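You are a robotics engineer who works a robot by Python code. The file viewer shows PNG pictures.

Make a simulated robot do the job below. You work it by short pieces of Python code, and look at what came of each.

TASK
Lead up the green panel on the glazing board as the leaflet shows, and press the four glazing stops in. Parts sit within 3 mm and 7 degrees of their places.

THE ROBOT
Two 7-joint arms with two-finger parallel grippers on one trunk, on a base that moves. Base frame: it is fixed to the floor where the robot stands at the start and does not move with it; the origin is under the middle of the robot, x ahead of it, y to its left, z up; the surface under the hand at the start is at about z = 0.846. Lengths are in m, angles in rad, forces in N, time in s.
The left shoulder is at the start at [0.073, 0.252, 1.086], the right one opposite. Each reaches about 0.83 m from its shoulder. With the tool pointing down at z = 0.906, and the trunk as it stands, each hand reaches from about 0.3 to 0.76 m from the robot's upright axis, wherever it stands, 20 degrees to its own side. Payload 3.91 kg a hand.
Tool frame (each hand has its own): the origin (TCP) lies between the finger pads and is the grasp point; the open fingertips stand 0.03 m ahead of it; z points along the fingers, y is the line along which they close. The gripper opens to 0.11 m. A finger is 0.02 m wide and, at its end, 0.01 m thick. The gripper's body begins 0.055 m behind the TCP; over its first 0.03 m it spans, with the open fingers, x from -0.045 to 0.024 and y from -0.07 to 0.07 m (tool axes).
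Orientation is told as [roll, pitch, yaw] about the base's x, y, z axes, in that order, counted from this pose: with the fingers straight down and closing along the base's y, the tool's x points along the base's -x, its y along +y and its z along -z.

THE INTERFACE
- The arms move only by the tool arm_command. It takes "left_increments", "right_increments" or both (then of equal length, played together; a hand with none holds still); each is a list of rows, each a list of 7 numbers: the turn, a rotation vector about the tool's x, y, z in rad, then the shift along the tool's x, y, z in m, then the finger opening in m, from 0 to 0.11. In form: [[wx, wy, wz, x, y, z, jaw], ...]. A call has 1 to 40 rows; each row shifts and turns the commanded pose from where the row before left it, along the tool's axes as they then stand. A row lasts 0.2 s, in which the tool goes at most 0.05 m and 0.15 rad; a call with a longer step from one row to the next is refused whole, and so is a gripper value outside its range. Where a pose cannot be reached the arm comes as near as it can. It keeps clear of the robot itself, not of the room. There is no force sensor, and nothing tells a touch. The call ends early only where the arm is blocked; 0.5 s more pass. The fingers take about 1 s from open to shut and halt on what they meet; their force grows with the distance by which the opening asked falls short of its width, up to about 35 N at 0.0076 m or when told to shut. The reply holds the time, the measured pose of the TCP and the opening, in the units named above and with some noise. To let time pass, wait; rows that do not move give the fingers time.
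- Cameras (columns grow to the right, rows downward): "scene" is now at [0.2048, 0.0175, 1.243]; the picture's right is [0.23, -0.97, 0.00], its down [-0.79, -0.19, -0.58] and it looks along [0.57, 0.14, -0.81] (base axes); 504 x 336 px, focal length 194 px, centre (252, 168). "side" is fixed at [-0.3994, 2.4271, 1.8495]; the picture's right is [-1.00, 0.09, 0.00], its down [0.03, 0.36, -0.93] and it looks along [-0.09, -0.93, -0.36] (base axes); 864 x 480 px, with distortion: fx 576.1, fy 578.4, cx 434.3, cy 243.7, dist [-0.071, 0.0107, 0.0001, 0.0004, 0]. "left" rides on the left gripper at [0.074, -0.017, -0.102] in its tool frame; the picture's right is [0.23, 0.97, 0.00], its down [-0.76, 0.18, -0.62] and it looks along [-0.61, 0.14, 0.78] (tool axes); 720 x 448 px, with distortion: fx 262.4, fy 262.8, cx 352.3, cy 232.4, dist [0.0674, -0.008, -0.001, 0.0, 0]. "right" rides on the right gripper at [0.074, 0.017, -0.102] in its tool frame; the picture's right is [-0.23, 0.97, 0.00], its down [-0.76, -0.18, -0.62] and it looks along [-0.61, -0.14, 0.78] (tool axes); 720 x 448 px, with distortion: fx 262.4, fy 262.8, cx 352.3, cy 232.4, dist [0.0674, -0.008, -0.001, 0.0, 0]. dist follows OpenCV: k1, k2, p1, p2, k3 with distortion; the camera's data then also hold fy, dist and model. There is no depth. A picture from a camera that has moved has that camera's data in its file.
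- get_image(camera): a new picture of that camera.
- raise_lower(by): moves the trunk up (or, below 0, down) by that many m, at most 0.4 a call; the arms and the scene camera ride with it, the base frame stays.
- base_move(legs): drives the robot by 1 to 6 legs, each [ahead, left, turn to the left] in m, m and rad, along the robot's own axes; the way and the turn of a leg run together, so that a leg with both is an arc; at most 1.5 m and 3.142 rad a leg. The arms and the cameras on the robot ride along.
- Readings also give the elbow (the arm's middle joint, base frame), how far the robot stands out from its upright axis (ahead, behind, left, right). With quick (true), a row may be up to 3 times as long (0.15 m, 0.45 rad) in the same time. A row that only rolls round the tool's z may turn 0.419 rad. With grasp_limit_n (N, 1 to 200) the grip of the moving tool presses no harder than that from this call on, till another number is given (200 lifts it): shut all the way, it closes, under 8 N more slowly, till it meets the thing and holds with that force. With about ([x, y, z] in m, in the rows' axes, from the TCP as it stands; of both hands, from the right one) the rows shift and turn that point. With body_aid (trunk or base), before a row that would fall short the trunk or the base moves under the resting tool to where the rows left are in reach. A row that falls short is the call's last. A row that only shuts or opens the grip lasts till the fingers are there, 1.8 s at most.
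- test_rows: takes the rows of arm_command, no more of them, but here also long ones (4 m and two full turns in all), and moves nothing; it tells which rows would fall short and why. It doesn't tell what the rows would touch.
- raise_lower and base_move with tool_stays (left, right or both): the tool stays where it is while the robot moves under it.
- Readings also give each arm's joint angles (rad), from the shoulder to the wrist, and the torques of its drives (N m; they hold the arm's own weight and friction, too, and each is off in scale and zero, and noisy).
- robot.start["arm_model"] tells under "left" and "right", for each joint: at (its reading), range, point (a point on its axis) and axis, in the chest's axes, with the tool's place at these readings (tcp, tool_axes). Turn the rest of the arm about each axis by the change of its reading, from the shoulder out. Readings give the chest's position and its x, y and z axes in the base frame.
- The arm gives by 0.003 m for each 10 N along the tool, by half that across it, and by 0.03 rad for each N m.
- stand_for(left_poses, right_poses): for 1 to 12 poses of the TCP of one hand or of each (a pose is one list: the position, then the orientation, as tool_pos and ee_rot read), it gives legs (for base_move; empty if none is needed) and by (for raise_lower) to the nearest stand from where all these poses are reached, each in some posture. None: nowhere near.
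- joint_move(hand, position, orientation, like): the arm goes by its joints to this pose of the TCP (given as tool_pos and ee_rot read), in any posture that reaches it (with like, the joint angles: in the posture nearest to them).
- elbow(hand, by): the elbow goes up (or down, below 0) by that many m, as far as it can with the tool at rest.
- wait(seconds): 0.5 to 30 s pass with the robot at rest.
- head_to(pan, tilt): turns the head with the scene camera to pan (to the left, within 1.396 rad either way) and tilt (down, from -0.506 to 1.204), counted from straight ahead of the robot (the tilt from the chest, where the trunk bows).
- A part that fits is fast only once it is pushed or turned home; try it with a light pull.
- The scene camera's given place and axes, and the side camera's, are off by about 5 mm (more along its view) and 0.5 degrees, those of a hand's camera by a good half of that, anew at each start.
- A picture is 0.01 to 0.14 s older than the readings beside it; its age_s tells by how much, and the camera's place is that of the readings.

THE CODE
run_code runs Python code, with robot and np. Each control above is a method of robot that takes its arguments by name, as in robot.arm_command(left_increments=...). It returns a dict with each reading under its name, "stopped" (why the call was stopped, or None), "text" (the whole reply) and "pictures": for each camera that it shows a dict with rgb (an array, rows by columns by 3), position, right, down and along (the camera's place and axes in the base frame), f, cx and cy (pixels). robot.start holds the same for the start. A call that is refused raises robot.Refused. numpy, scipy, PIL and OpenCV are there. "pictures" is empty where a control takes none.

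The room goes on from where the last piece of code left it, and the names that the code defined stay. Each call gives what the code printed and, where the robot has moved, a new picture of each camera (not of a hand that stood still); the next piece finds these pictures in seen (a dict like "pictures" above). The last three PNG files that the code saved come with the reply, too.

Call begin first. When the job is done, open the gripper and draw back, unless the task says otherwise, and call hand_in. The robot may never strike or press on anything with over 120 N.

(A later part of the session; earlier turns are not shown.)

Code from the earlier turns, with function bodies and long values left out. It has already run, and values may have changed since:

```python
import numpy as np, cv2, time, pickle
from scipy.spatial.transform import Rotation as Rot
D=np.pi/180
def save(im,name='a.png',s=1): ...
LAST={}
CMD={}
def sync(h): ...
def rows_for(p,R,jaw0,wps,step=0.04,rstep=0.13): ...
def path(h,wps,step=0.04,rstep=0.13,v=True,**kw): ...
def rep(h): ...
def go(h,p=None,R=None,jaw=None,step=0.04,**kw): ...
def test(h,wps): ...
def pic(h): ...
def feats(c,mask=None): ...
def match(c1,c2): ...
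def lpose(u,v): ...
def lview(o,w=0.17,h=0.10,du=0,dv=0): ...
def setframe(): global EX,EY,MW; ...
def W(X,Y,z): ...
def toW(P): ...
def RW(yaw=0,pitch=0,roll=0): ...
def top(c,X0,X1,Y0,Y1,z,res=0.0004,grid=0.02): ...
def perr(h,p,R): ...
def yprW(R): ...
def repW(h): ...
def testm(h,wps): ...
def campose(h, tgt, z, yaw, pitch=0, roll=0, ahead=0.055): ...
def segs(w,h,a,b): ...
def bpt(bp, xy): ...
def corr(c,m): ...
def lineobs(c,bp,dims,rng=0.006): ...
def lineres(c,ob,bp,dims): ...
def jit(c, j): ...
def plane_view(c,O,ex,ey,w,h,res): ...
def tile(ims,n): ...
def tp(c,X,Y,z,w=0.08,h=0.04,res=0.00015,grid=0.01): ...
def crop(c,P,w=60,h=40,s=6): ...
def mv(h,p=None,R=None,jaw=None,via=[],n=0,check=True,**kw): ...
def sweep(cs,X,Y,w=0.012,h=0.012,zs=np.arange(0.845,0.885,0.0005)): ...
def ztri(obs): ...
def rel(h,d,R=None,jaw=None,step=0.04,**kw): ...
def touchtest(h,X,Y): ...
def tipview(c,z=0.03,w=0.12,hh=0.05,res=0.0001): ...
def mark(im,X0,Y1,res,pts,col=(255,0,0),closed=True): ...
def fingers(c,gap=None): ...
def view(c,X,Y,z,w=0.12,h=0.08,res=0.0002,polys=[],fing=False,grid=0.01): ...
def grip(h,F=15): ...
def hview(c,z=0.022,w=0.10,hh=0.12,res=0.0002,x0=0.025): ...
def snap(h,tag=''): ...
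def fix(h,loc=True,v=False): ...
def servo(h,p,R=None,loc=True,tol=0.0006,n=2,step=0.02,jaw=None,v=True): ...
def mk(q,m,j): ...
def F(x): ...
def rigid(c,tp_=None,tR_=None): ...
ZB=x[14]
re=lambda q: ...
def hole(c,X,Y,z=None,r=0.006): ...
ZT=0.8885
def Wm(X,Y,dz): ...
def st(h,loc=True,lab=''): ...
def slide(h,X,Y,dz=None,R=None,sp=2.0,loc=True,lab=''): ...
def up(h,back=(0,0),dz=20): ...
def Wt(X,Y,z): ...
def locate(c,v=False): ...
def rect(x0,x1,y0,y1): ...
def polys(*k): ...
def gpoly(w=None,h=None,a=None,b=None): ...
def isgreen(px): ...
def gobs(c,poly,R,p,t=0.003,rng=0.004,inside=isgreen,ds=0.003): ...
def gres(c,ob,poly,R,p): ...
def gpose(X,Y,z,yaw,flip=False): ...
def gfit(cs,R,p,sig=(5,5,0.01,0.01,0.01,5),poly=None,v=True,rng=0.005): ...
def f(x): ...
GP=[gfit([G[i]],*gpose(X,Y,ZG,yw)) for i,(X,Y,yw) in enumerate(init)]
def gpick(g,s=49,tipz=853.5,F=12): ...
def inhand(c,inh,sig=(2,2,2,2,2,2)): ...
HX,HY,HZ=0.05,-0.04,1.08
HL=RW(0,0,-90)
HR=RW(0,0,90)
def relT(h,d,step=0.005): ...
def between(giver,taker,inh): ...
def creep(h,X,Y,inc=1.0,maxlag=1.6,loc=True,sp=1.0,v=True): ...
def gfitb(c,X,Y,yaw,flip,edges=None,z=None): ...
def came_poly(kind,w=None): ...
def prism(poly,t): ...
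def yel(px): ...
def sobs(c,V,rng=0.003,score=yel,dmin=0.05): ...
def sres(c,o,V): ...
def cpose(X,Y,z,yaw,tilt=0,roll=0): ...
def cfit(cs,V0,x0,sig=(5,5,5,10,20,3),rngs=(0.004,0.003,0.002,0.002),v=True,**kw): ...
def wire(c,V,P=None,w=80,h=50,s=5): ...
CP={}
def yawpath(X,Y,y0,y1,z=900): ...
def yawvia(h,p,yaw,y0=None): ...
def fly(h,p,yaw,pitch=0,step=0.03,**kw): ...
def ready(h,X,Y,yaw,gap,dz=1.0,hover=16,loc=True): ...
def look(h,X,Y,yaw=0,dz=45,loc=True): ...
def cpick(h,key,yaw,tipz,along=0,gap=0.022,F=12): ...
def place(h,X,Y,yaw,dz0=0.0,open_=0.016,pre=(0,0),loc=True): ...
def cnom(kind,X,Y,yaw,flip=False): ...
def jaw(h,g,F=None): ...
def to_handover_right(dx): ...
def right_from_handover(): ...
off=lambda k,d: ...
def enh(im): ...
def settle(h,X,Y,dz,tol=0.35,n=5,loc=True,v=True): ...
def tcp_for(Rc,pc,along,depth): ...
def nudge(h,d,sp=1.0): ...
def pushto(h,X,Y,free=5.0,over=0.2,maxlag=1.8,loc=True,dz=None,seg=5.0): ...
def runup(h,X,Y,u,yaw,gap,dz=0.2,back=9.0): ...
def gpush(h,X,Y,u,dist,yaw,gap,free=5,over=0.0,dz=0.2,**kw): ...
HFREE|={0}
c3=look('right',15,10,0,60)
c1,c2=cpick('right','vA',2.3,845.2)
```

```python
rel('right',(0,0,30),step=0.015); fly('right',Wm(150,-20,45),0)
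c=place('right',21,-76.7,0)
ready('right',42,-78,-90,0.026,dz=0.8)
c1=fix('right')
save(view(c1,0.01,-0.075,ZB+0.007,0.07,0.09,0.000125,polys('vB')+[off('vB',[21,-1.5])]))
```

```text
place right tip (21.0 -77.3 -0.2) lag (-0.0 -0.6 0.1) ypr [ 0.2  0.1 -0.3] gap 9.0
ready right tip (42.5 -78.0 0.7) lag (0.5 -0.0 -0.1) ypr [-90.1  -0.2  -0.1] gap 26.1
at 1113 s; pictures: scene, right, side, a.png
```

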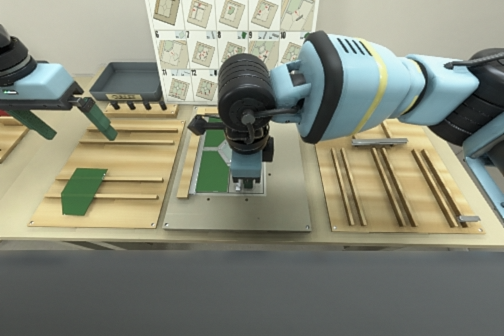

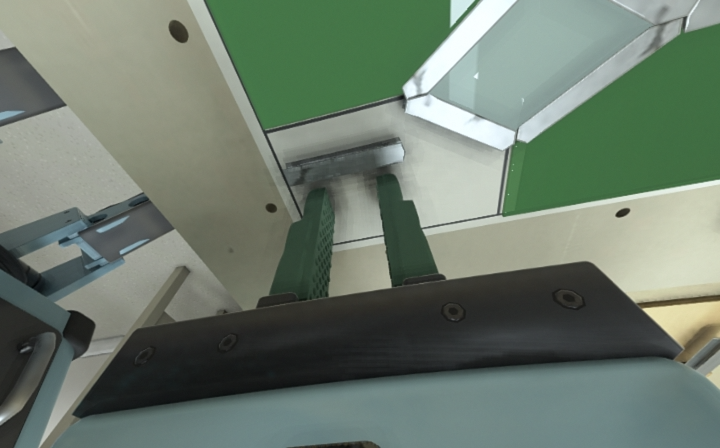

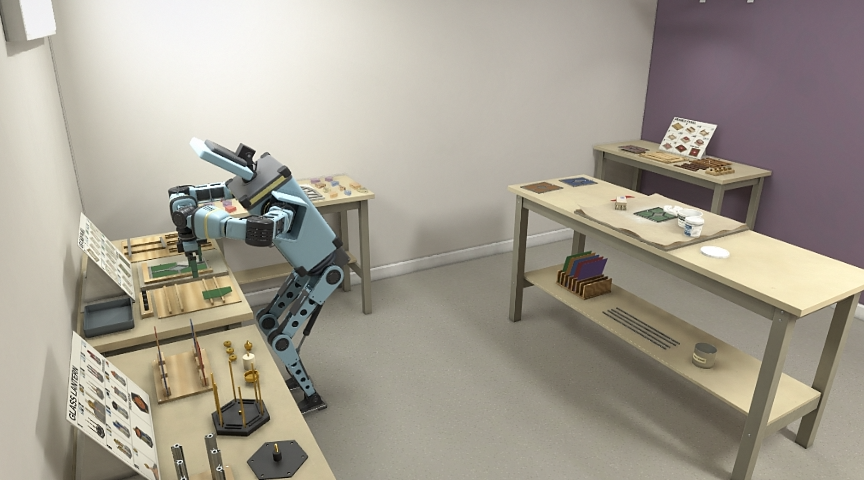

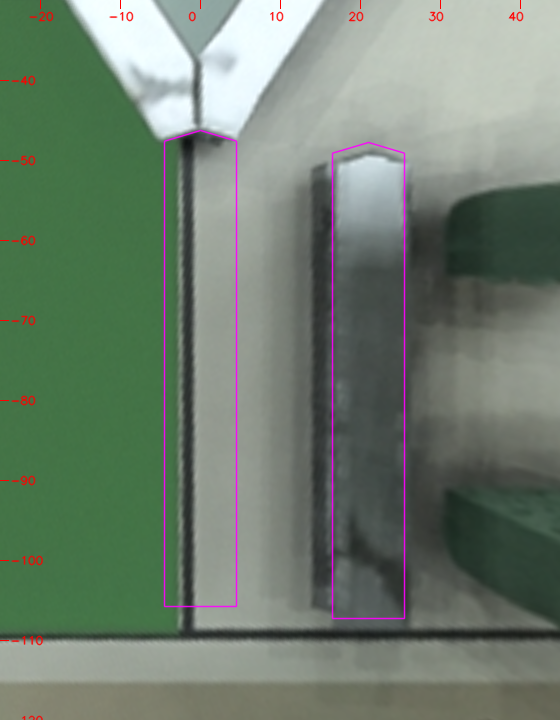

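```python
c,u=pushto('right',14.5,-78,free=6,over=0,dz=0.7); up('right',-4*u,22)
SEGS={1,3}
ready('right',9.8,-126,-180,0.0,dz=0.9)
c1,u=pushto('right',9.8,-116.2,free=3,over=0,dz=0.8); up('right',-4*u,22)
c2=look('right',0,-105,-180,40)
save(tile([view(k,0.0,-0.08,ZB+0.007,0.07,0.1,0.000125,polys('vB','dBR','dBL')) for k in (c,c1,c2)],3))
```

```text
push (37.5,-78.6,0.6)-0.2 (33.9,-78.9,0.6)0.5 (29.8,-78.7,0.6)0.7 (24.9,-78.9,0.8)0.1 (20.7,-79.2,0.6)0.2 6.2/0.9 5.2/1.0 4.2/1.0 3.3/1.0 2.5/1.3 1.7/1.4 0.6/1.3 0.5/1.7 0.5/2.1 RESIST end (15.0,-78.1,0.9)
ready right tip (10.1 -125.9 1.4) lag (0.3 0.1 0.5) ypr [-179.9    0.1    0.1] gap 0.2
push (9.6,-122.5,1.5)-0.1 (10.1,-119.5,0.3)0.3 2.4/0.1 1.2/-0.1 0.2/-0.3 end (9.8,-116.4,0.4)
at 1137 s; pictures: scene, right, side, a.png
```

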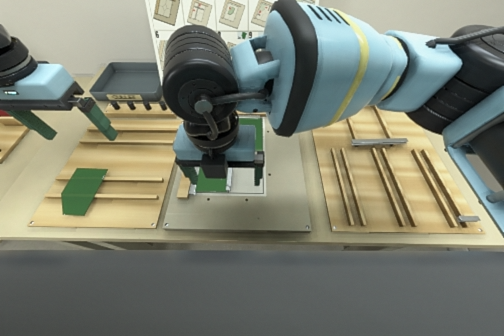

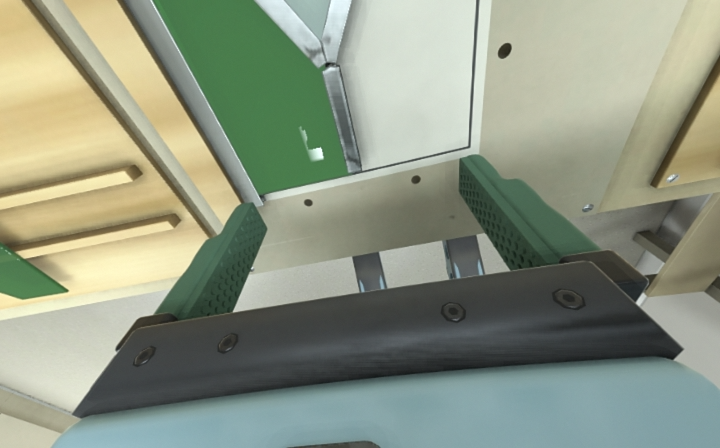

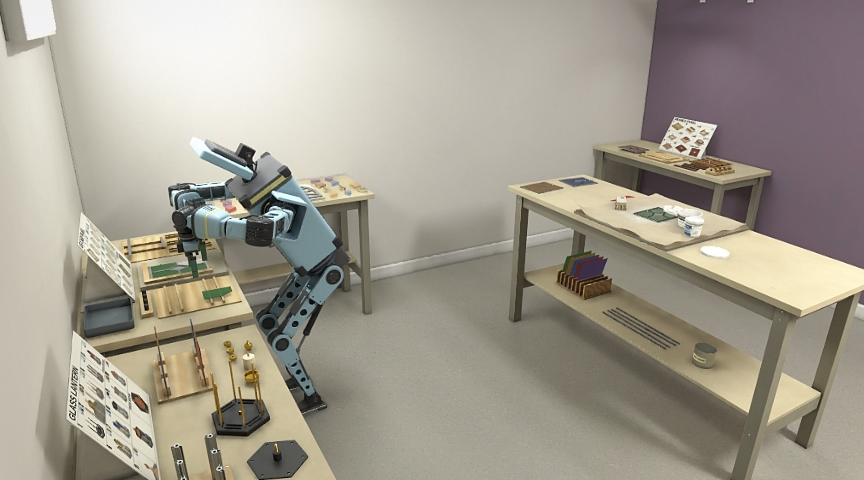

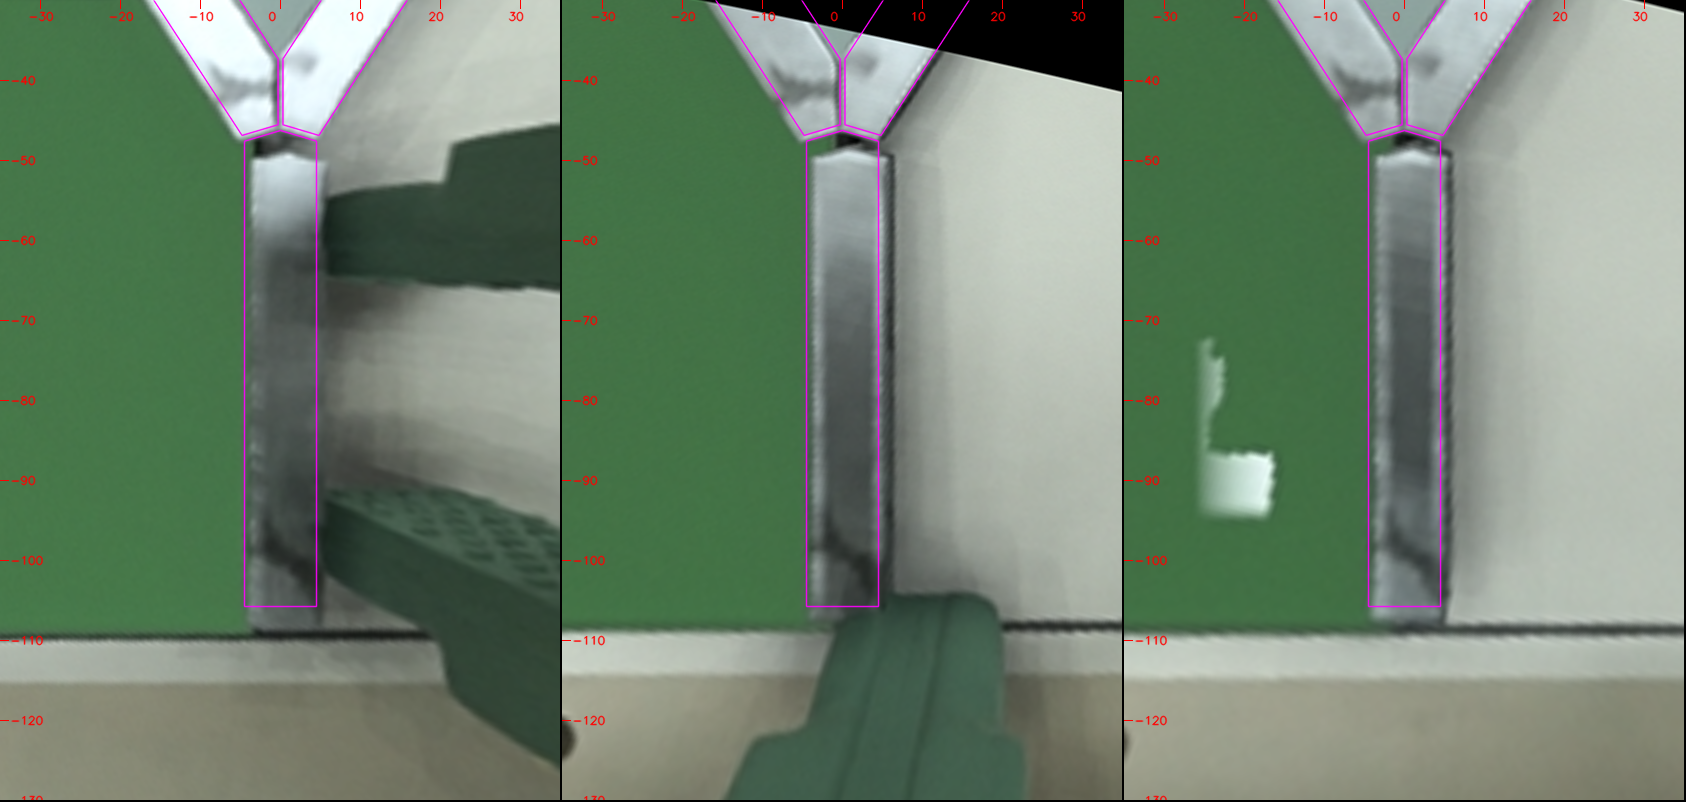

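```python
ready('right',-54.5,-125,-180,0.11,dz=0.9); c0=settle('right',-54.5,-122,0.8,tol=0.4,n=3)
c1,u=pushto('right',-54.5,-116.1,free=3,over=0,dz=0.8); up('right',-4*u,22)
c2=look('right',0,-105,-180,40)
save(tile([view(k,0.0,-0.08,ZB+0.007,0.07,0.1,0.000125,polys('vB','dBR','dBL')) for k in (c1,c2)],3))
```

```text
ready right tip (-54.5 -125.1 0.5) lag (-0.0 -0.1 -0.4) ypr [-179.8   -0.    -0.2] gap 109.9
settle [0.11 0.19 0.61] 2
push (-54.5,-119.1,1.3)-0.0 1.9/-0.0 0.5/-0.5 -0.6/-1.2 end (-54.5,-115.5,0.6)
at 1147 s; pictures: scene, side, a.png
```

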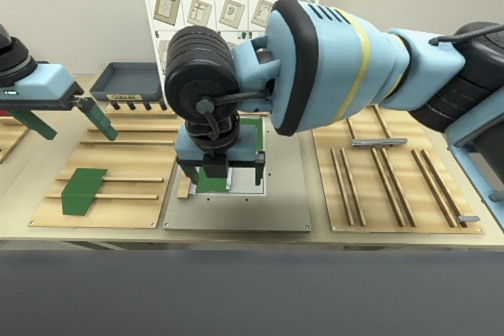

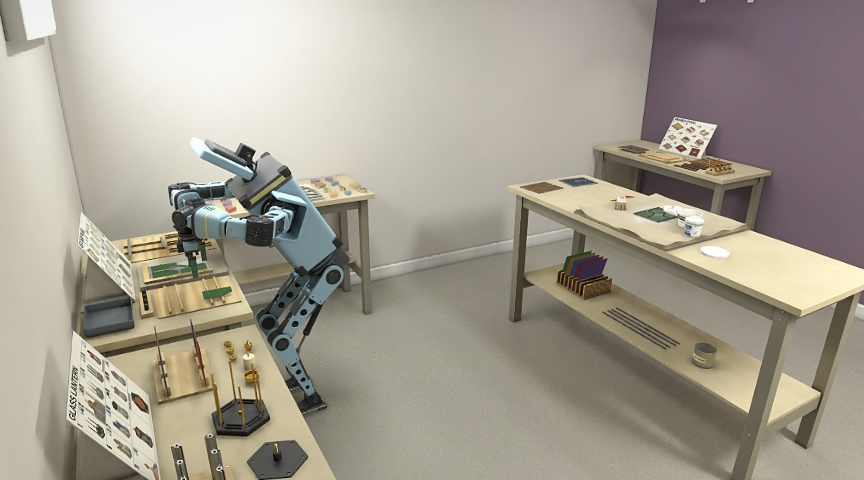

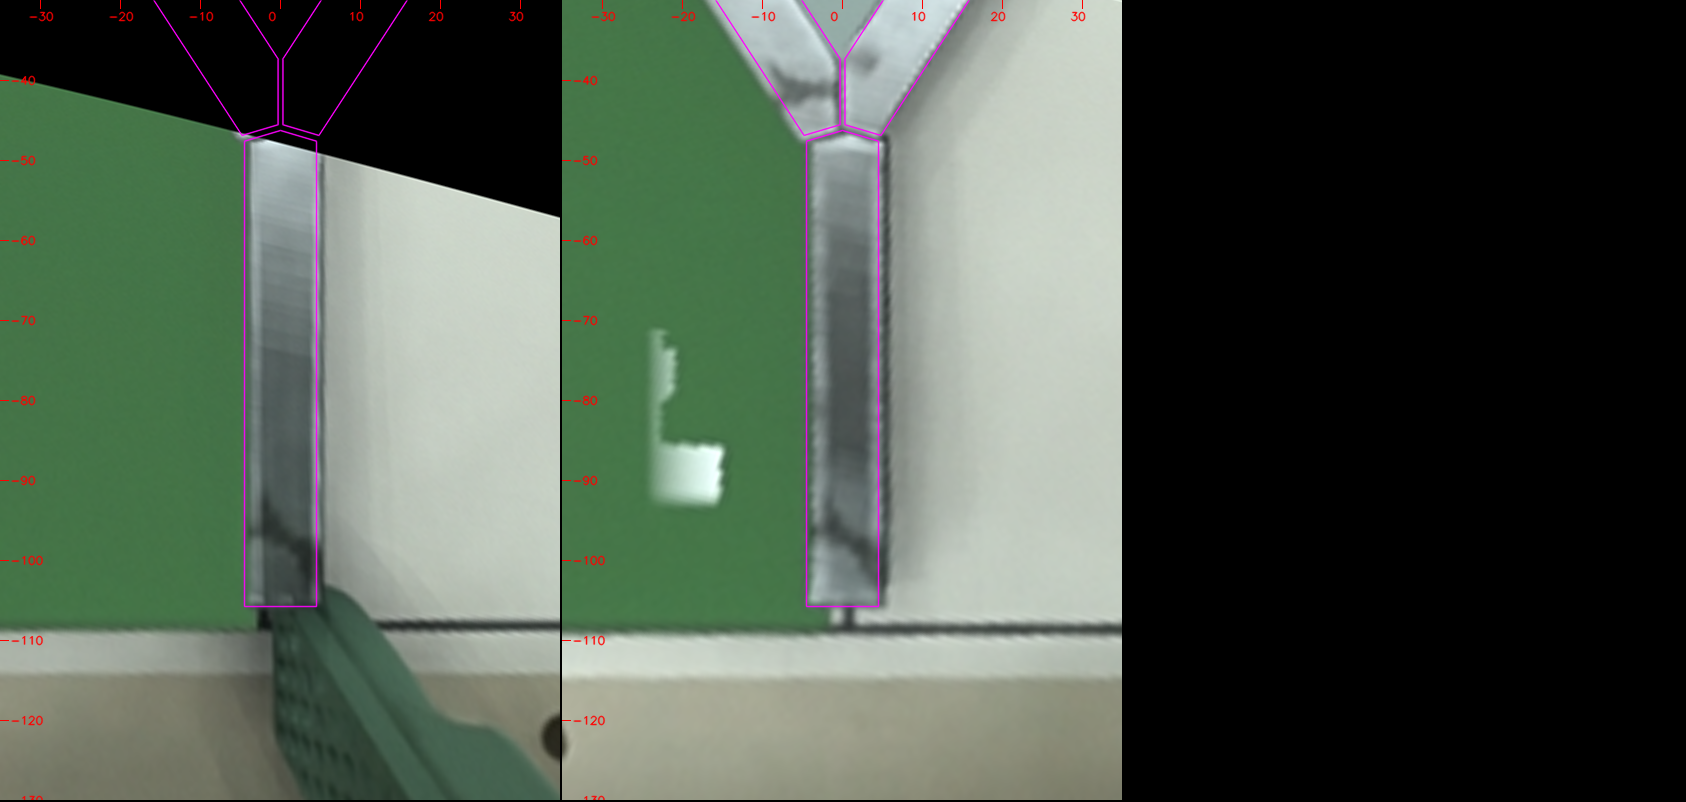

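```python
fly('right',Wt(300,-100,915),-89.4); fly('right',Wt(473,-150,900),-89.4)
CP['hB'][2]=862.3
c1,c2=cpick('right','hB',-89.4,857.8)
```

```text
right servo [ 474.2 -161.1  904. ] [-89.  -0.  -0.] err [ 0.6 -1.  -0.3] it 1 gap 23.0
[ 473.4 -160.5  862.3    0.4    0.     0. ] [50] rms 0.27 mean 0.31
right true [ 473.2 -159.6  888.1] [-89.1   0.1  -0.2] err [-0.2  0.9  0.3] gap 26.0
grip gap 9.3 None
right true [ 473.5 -159.2  888.4] [-89.2  -0.2  -0.1] err [0.  1.3 0.6] gap 9.3
top face at tool z 22.4
at 1165 s; pictures: scene, right, side, a.png
```

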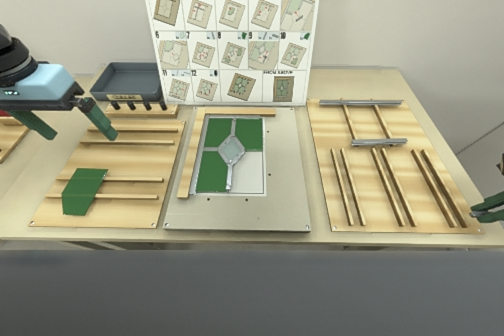

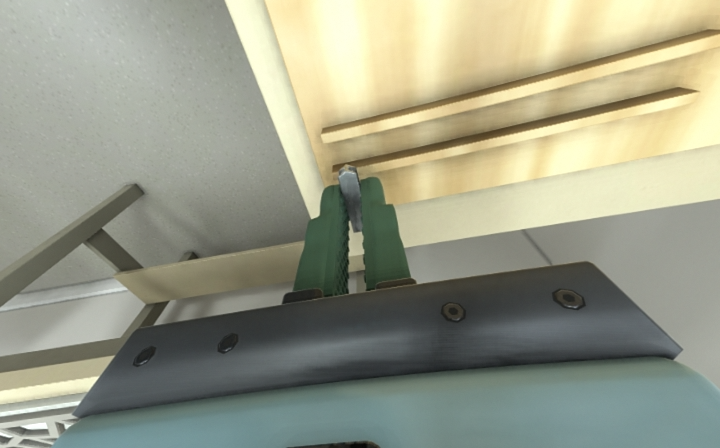

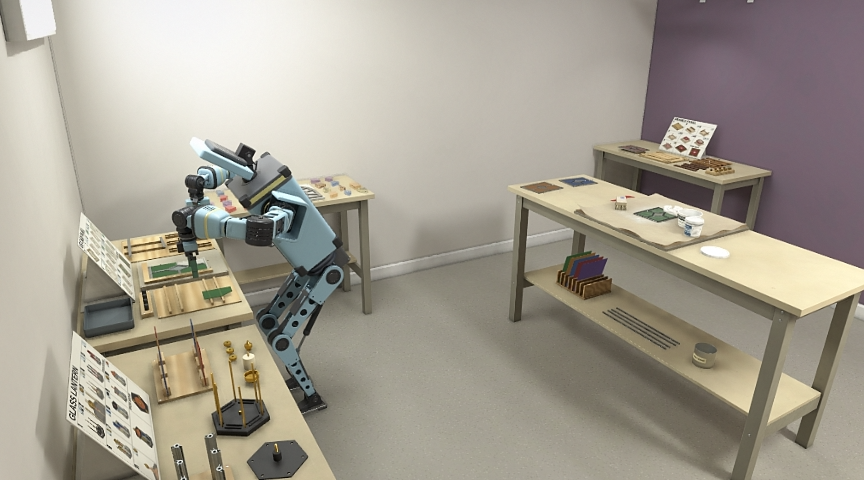

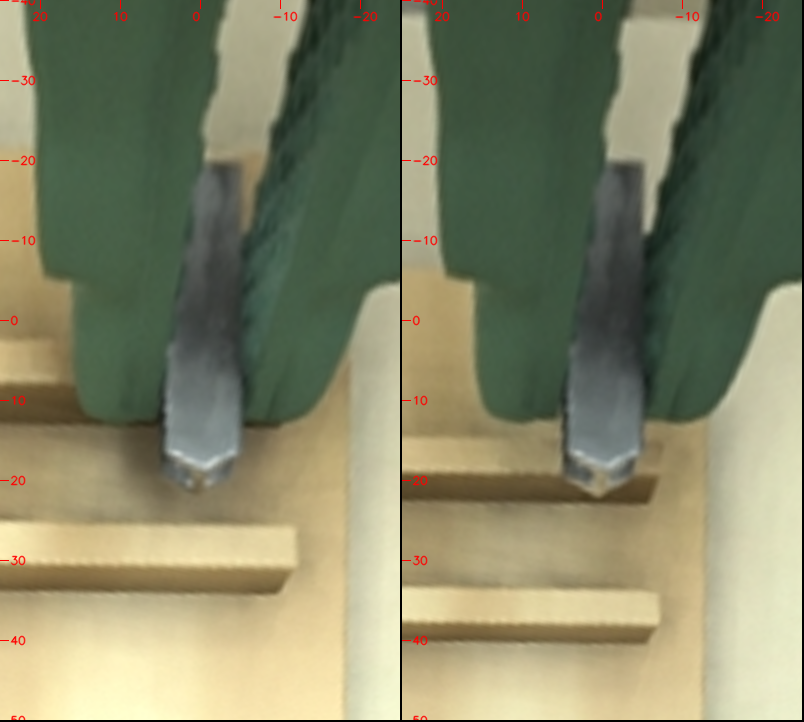

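```python
rel('right',(0,0,20),step=0.015); fly('right',Wm(150,-40,45),-90)
c=place('right',51.8,-21,-90)
ready('right',53,-42,-180,0.008,dz=0.8); c1=fix('right')
save(view(c1,0.045,-0.012,ZB+0.007,0.08,0.06,0.000125,polys('hR','dBR')+[off('hR',[2.9,-21])]))
```

```text
place right tip (50.5 -21.6 -0.5) lag (-1.3 -0.6 -0.2) ypr [-90.1   0.1   0.1] gap 9.3
ready right tip (52.5 -41.6 -0.3) lag (-0.5 0.4 -1.1) ypr [-180.     0.    -0.1] gap 10.1
at 1183 s; pictures: scene, right, side, a.png
```

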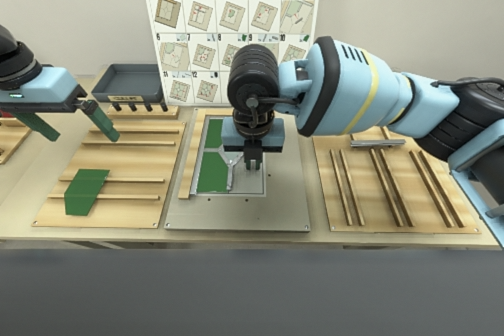

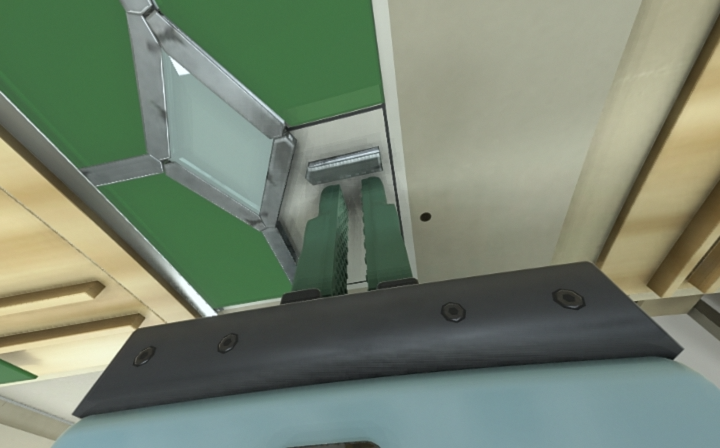

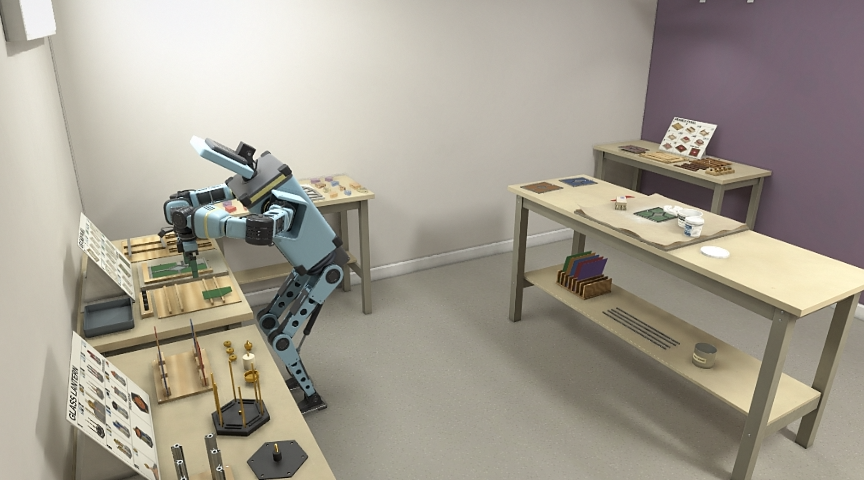

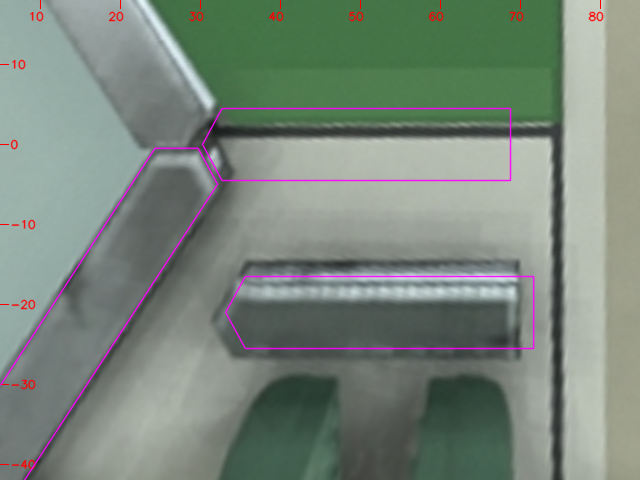

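```python
up('right',(0,-2),22)
ready('right',51,-22,-90,0.017,dz=1.0)
grip('right',6); c0=st('right'); t=toW(c0['tp'])[:2]*1e3
c1=settle('right',t[0]+1.7,t[1],0.9,tol=0.3,n=5)
jaw('right',0.016); up('right',dz=22)
ready('right',53,-42,-180,0.008,dz=0.9); c1=fix('right')
c,u=pushto('right',53,-14.6,free=6,over=0.1,dz=0.7); up('right',-4*u,22)
c2=look('right',50,-30,-180,40)
save(tile([view(k,0.045,-0.005,ZB+0.007,0.08,0.06,0.000125,polys('hR','dBR','dTR')) for k in (c1,c2)],2))
```

```text
ready right tip (50.6 -22.4 1.9) lag (-0.4 -0.4 0.9) ypr [-89.8  -0.1   0. ] gap 16.9
grip gap 9.0 None
 right tip (50.6 -22.4 1.8) lag (-0.4 -0.4 0.8) ypr [-89.8  -0.2   0. ] gap 9.0
settle [0.82 0.27 0.63] 4
ready right tip (52.6 -42.0 1.0) lag (-0.4 0.0 0.1) ypr [-180.1   -0.1   -0.1] gap 8.3
push (52.7,-37.3,0.3)-0.4 (52.7,-34.0,0.2)0.5 (53.7,-30.1,0.1)0.9 (53.7,-26.4,0.5)1.5 (53.8,-21.7,-0.2)1.1 5.9/0.1 5.4/0.6 3.6/-0.2 3.1/0.3 1.4/-0.4 1.0/0.2 -0.2/-0.2 end (53.5,-14.4,0.5)
at 1214 s; pictures: scene, right, side, a.png
```

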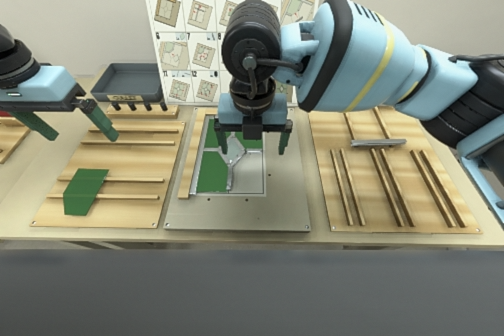

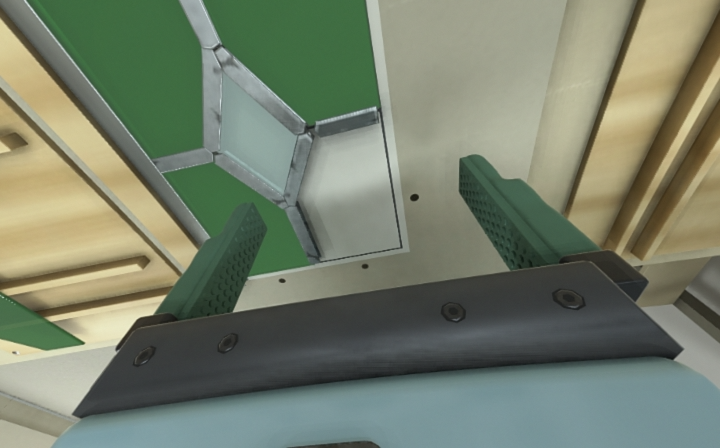

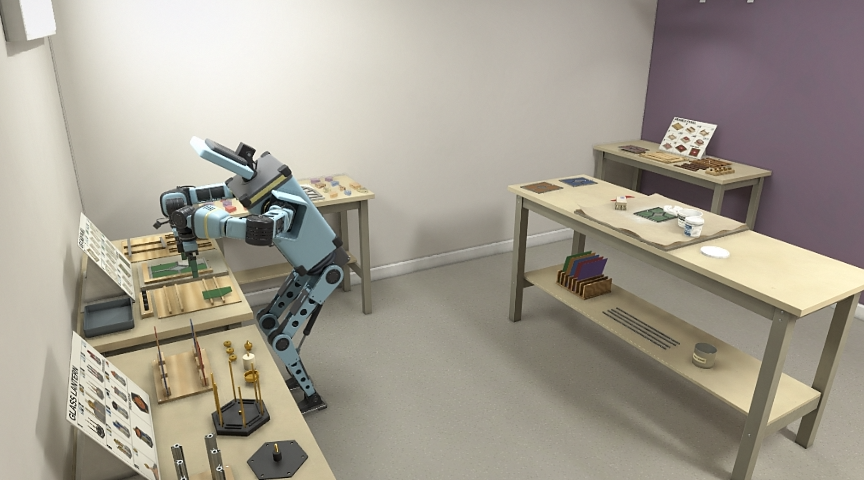

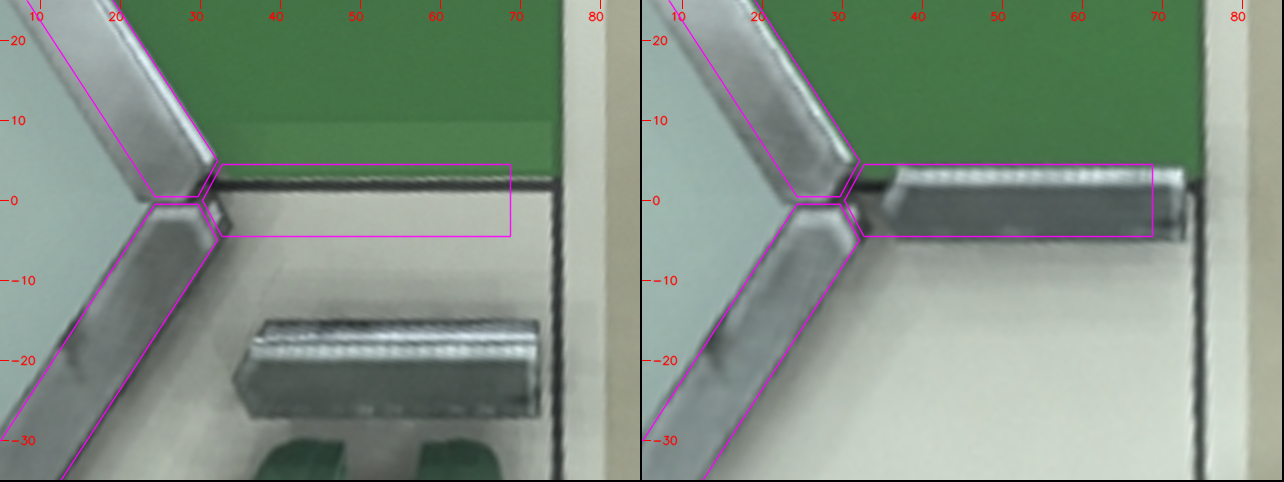

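```python
Rr=Rot.from_rotvec(EX*8*D).as_matrix()@RW(-90)
def tcp_pad(X,Y,dz): return W(X*1e-3,Y*1e-3,ZT-0.03+dz*1e-3)-Rr@np.array([0,-0.04,0.03])
fly('right',tcp_pad(92,0,28),-90); jaw('right',0.08); mv('right',tcp_pad(92,0,20),Rr)
servo('right',tcp_pad(92,0,12),Rr,n=1)
servo('right',tcp_pad(90,0,2.2),Rr,n=2,step=0.004,tol=0.0005)
def padpos(c): p=toW(c['tp']+c['tR']@np.array([0,-c['gap']/2,0.03]))*1e3; p[2]-=(ZT-0.03)*1e3; return np.round(p,1)
nudge('right',[-4,0]); c=fix('right'); print(padpos(c))
for i in range(14):
    p=padpos(c); rem=p[0]-78.9
    if rem<0.3: break
    nudge('right',[-min(1,max(0.4,0.7*rem)),np.clip(0.0-p[1],-0.3,0.3)]); c=fix('right'); print(padpos(c),end=' ')
    if (c['tp']-CMD['right'][0])@EX>0.0032: print('RESIST'); break
up('right',(4,0),25)
c2=look('right',50,-30,-180,40)
save(tile([view(k,0.05,-0.005,ZB+0.007,0.08,0.06,0.000125,polys('hR','dBR','dTR')) for k in (c,c2)],2))
```

```text
right servo [ 92.6  34.9 906.5] [-89.8   0.1   8.4] err [ 0.6 -0.5  0.7] it 1 gap 80.6
right servo [ 89.7  35.6 896.1] [-89.9   0.1   8.2] err [-0.3  0.1  0.2] it 0 gap 80.6
[86.1 -0.3  3.1]
[85.1 -0.3  3. ] [84.2  0.8  2.9] [83.  -0.1  2. ] [82.2 -0.1  2.9] [81.2 -0.1  3. ] [80.1 -0.1  3.2] [79.  -0.1  3.2]
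at 1233 s; pictures: scene, right, side, a.png
```

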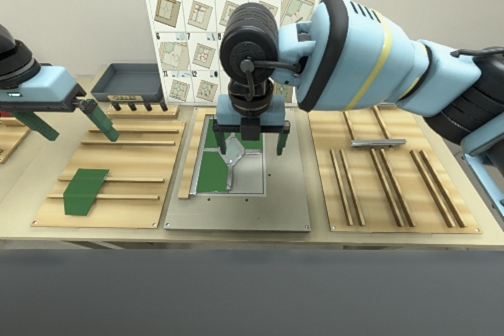

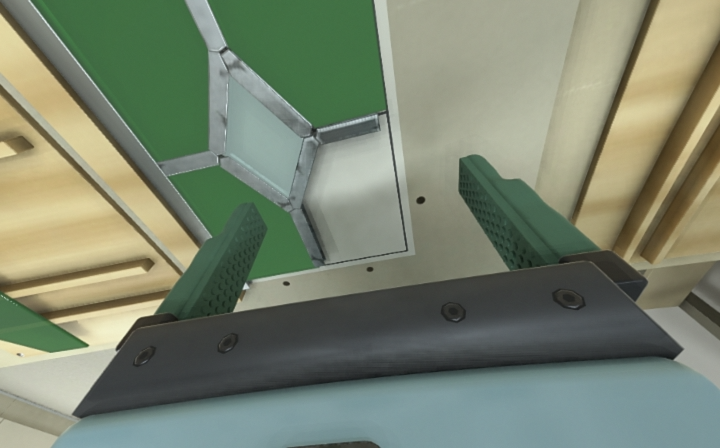

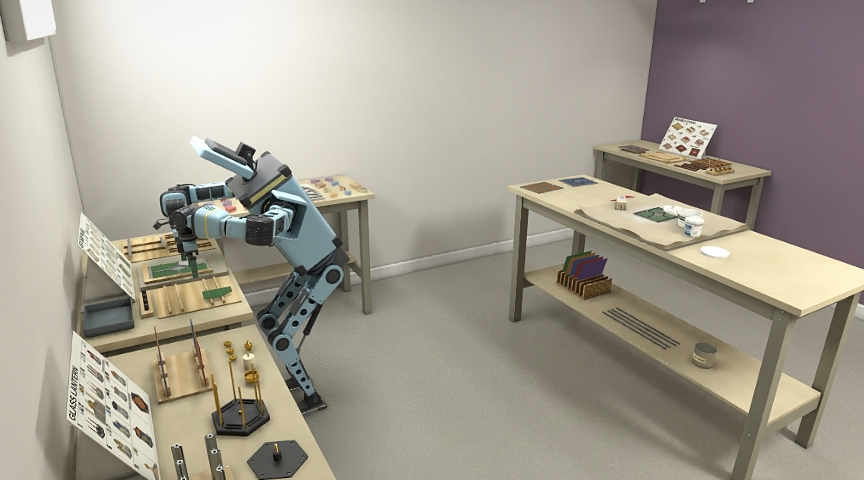

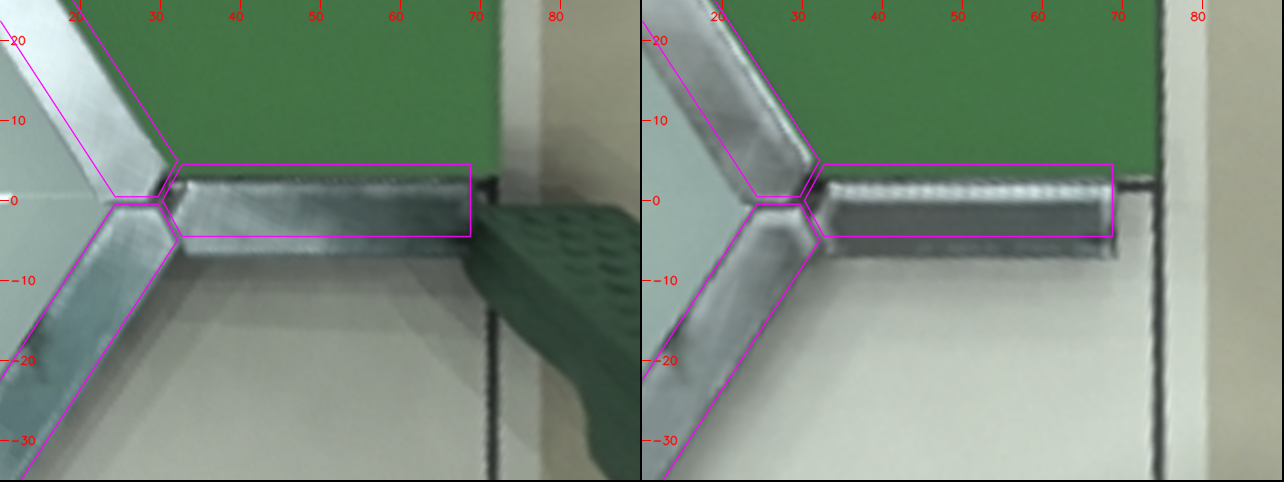

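```python
ready('right',51,-25,-180,0.008,dz=0.9)
c,u=pushto('right',51,-14.1,free=5,over=0.1,dz=0.7); up('right',-4*u,22)
c2=look('right',40,-50,-180,50)
save(view(c2,0.03,-0.045,ZB+0.007,0.11,0.14,0.00016,polys('hR','dBR','dTR','vB','dBL','dTL')))
```

```text
ready right tip (51.1 -24.9 0.7) lag (0.1 0.1 -0.2) ypr [-179.8    0.1    0.1] gap 7.1
push (50.9,-22.0,0.9)-0.0 (50.9,-18.6,0.3)-0.5 2.6/-0.9 2.1/-0.4 2.0/0.5 0.7/0.2 0.0/0.1 end (50.8,-14.1,0.6)
at 1250 s; pictures: scene, right, side, a.png
```

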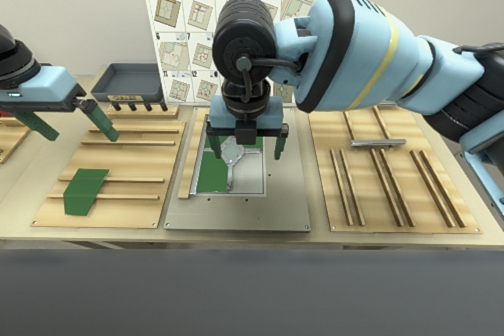

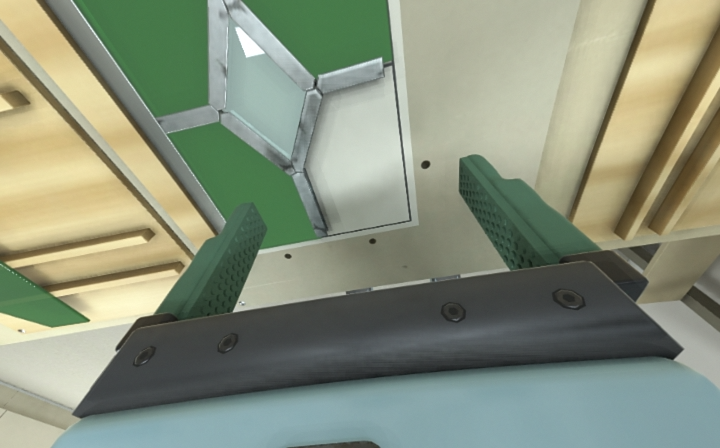

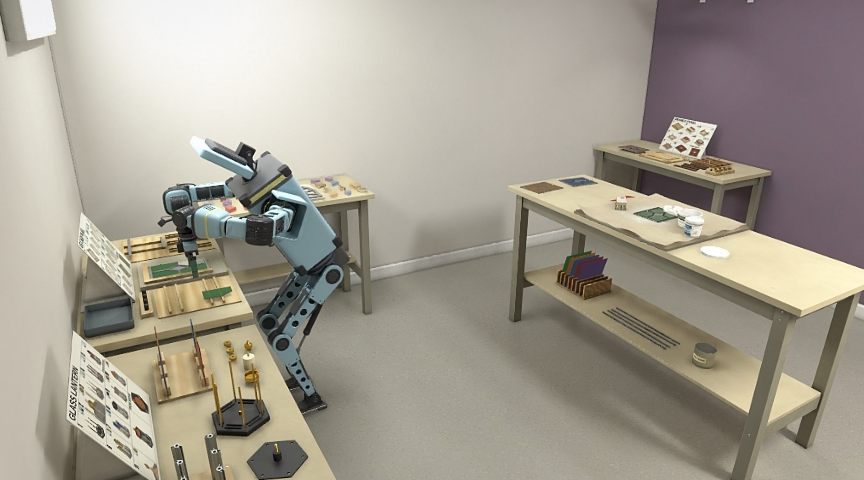

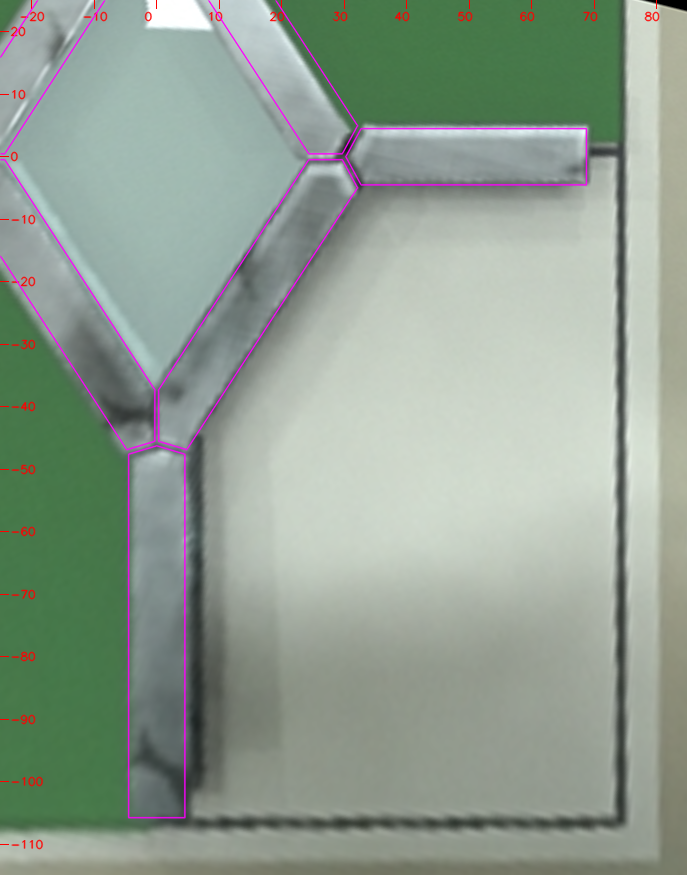

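```python
import inspect
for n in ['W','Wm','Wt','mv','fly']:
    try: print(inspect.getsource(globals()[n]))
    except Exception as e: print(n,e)
c=fix('right',True,True)
save(view(c,0.02,-0.03,ZB+0.007,0.26,0.26,0.0003,polys('bL','bT','hL','hR','vT','vB','dTR','dBL','dTL','dBR','dia')),'a.png')
fly('right',W(0.30,-0.04,1.0),0)
inh,c1,c2=gpick(GP[2])
inh=inhand(c2,inh)
save(tile([hview(c1),hview(c2)],2),'b.png')
```

```text
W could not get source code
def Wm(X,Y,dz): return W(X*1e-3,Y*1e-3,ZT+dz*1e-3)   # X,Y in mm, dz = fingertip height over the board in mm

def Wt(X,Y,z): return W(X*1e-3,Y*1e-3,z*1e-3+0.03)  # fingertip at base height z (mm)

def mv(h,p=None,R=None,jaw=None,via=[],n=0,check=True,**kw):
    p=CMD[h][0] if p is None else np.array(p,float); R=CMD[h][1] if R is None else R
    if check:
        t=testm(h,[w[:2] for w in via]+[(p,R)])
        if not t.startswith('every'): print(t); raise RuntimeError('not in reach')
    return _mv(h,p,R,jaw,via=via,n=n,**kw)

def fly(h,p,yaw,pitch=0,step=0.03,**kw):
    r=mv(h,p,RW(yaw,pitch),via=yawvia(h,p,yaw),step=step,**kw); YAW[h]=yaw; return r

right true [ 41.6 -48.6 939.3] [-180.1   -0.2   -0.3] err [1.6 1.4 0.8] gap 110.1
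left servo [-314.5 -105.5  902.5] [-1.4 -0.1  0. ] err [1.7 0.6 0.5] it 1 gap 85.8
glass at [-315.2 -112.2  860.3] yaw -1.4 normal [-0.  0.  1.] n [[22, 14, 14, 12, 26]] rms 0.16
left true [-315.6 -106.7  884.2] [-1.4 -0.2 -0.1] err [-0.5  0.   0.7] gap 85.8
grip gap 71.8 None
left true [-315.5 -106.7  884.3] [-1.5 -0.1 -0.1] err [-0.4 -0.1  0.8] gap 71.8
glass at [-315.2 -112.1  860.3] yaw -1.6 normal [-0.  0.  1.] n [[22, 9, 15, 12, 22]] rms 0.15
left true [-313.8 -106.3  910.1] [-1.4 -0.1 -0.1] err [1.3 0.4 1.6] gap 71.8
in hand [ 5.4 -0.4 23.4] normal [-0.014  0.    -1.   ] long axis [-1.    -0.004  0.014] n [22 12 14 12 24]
at 1265 s; pictures: scene, right, left, side, a.png, b.png
```

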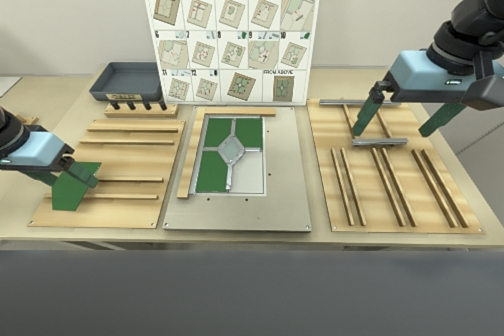

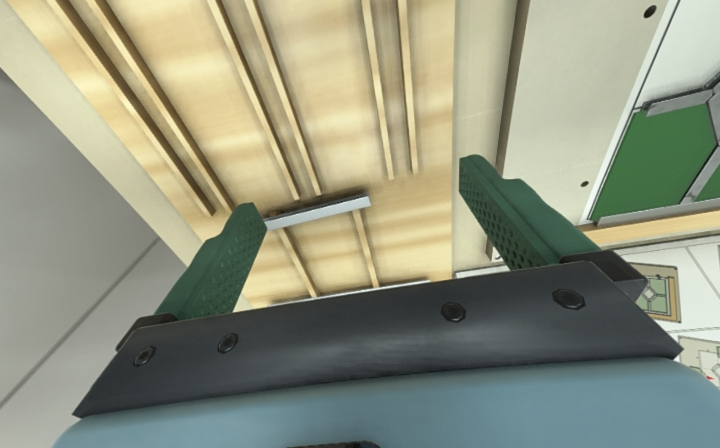

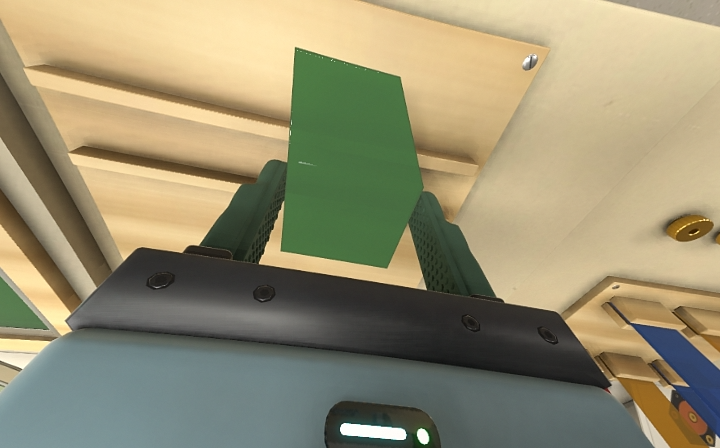

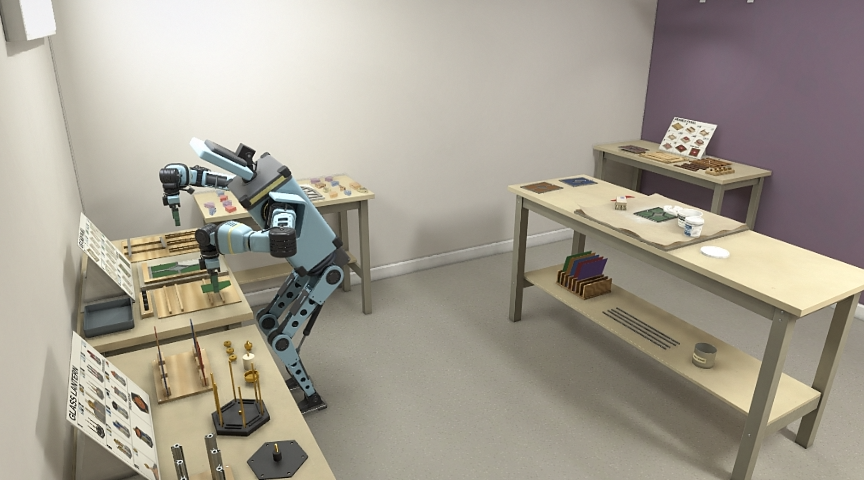

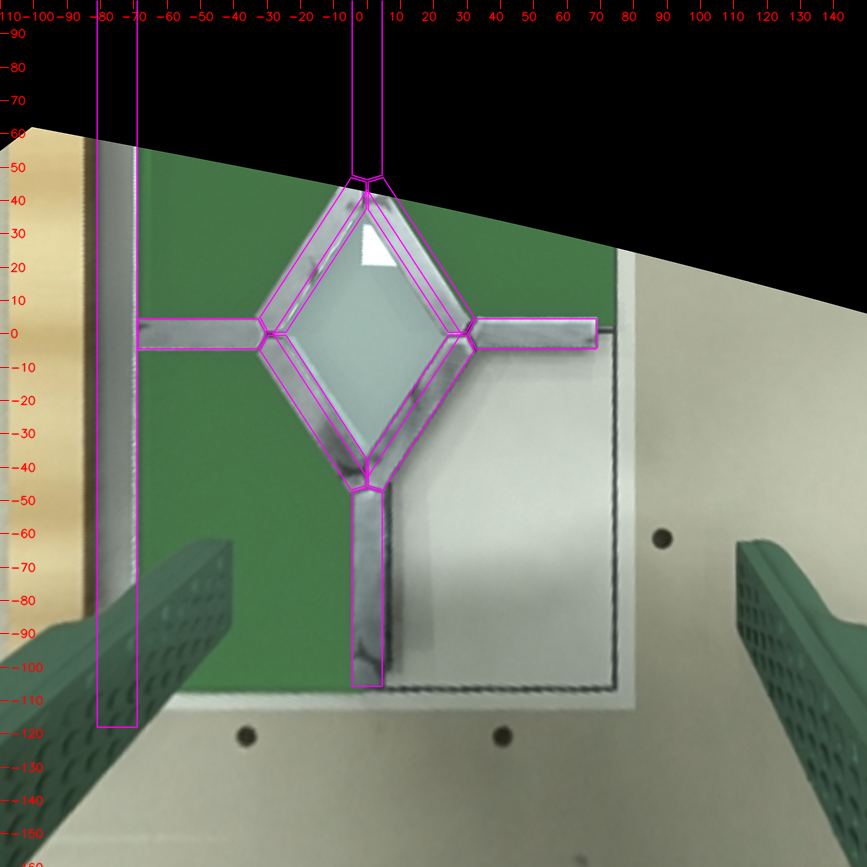

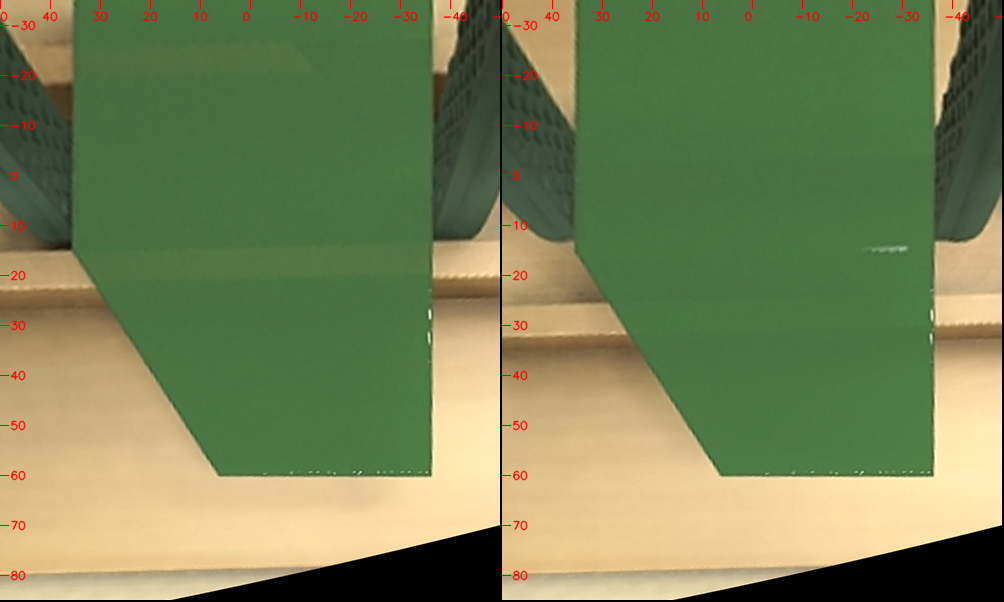

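```python
mv('left',W(-0.03,HY,HZ),HL,via=[(W(-0.20,-0.08,0.98),RW(0)),(W(-0.12,HY,1.04),RW(0,0,-45))],step=0.025,rstep=0.1)
mv('right',W(0.16,HY+0.03,HZ),HR,via=[(W(0.24,HY+0.03,1.06),RW(0,0,45))]); jaw('right',0.088)
mv('left',W(HX-0.022,HY,HZ),HL,step=0.015)
c=fix('left',False,True); inh=inhand(c,inh)
mv('right',W(HX+0.0515,HY+0.03,HZ),HR,step=0.015)
o,a,b=between('left','right',inh)
print(LAST['left_finger_gap'])
```

```text
left true [  28.7  -40.  1080.9] [ -0.1   0.  -90. ] err [ 0.7 -0.   0.9] gap 71.8
in hand [ 5.4 -0.3 23.7] normal [-0.011  0.001 -1.   ] long axis [-1.    -0.005  0.011] n [22 14 15  7 23]
in taker [35.9  1.4 50.3] [-0.015  0.001  1.   ] [-1.     0.006 -0.015]
0.0718
at 1277 s; pictures: scene, right, left, side
```

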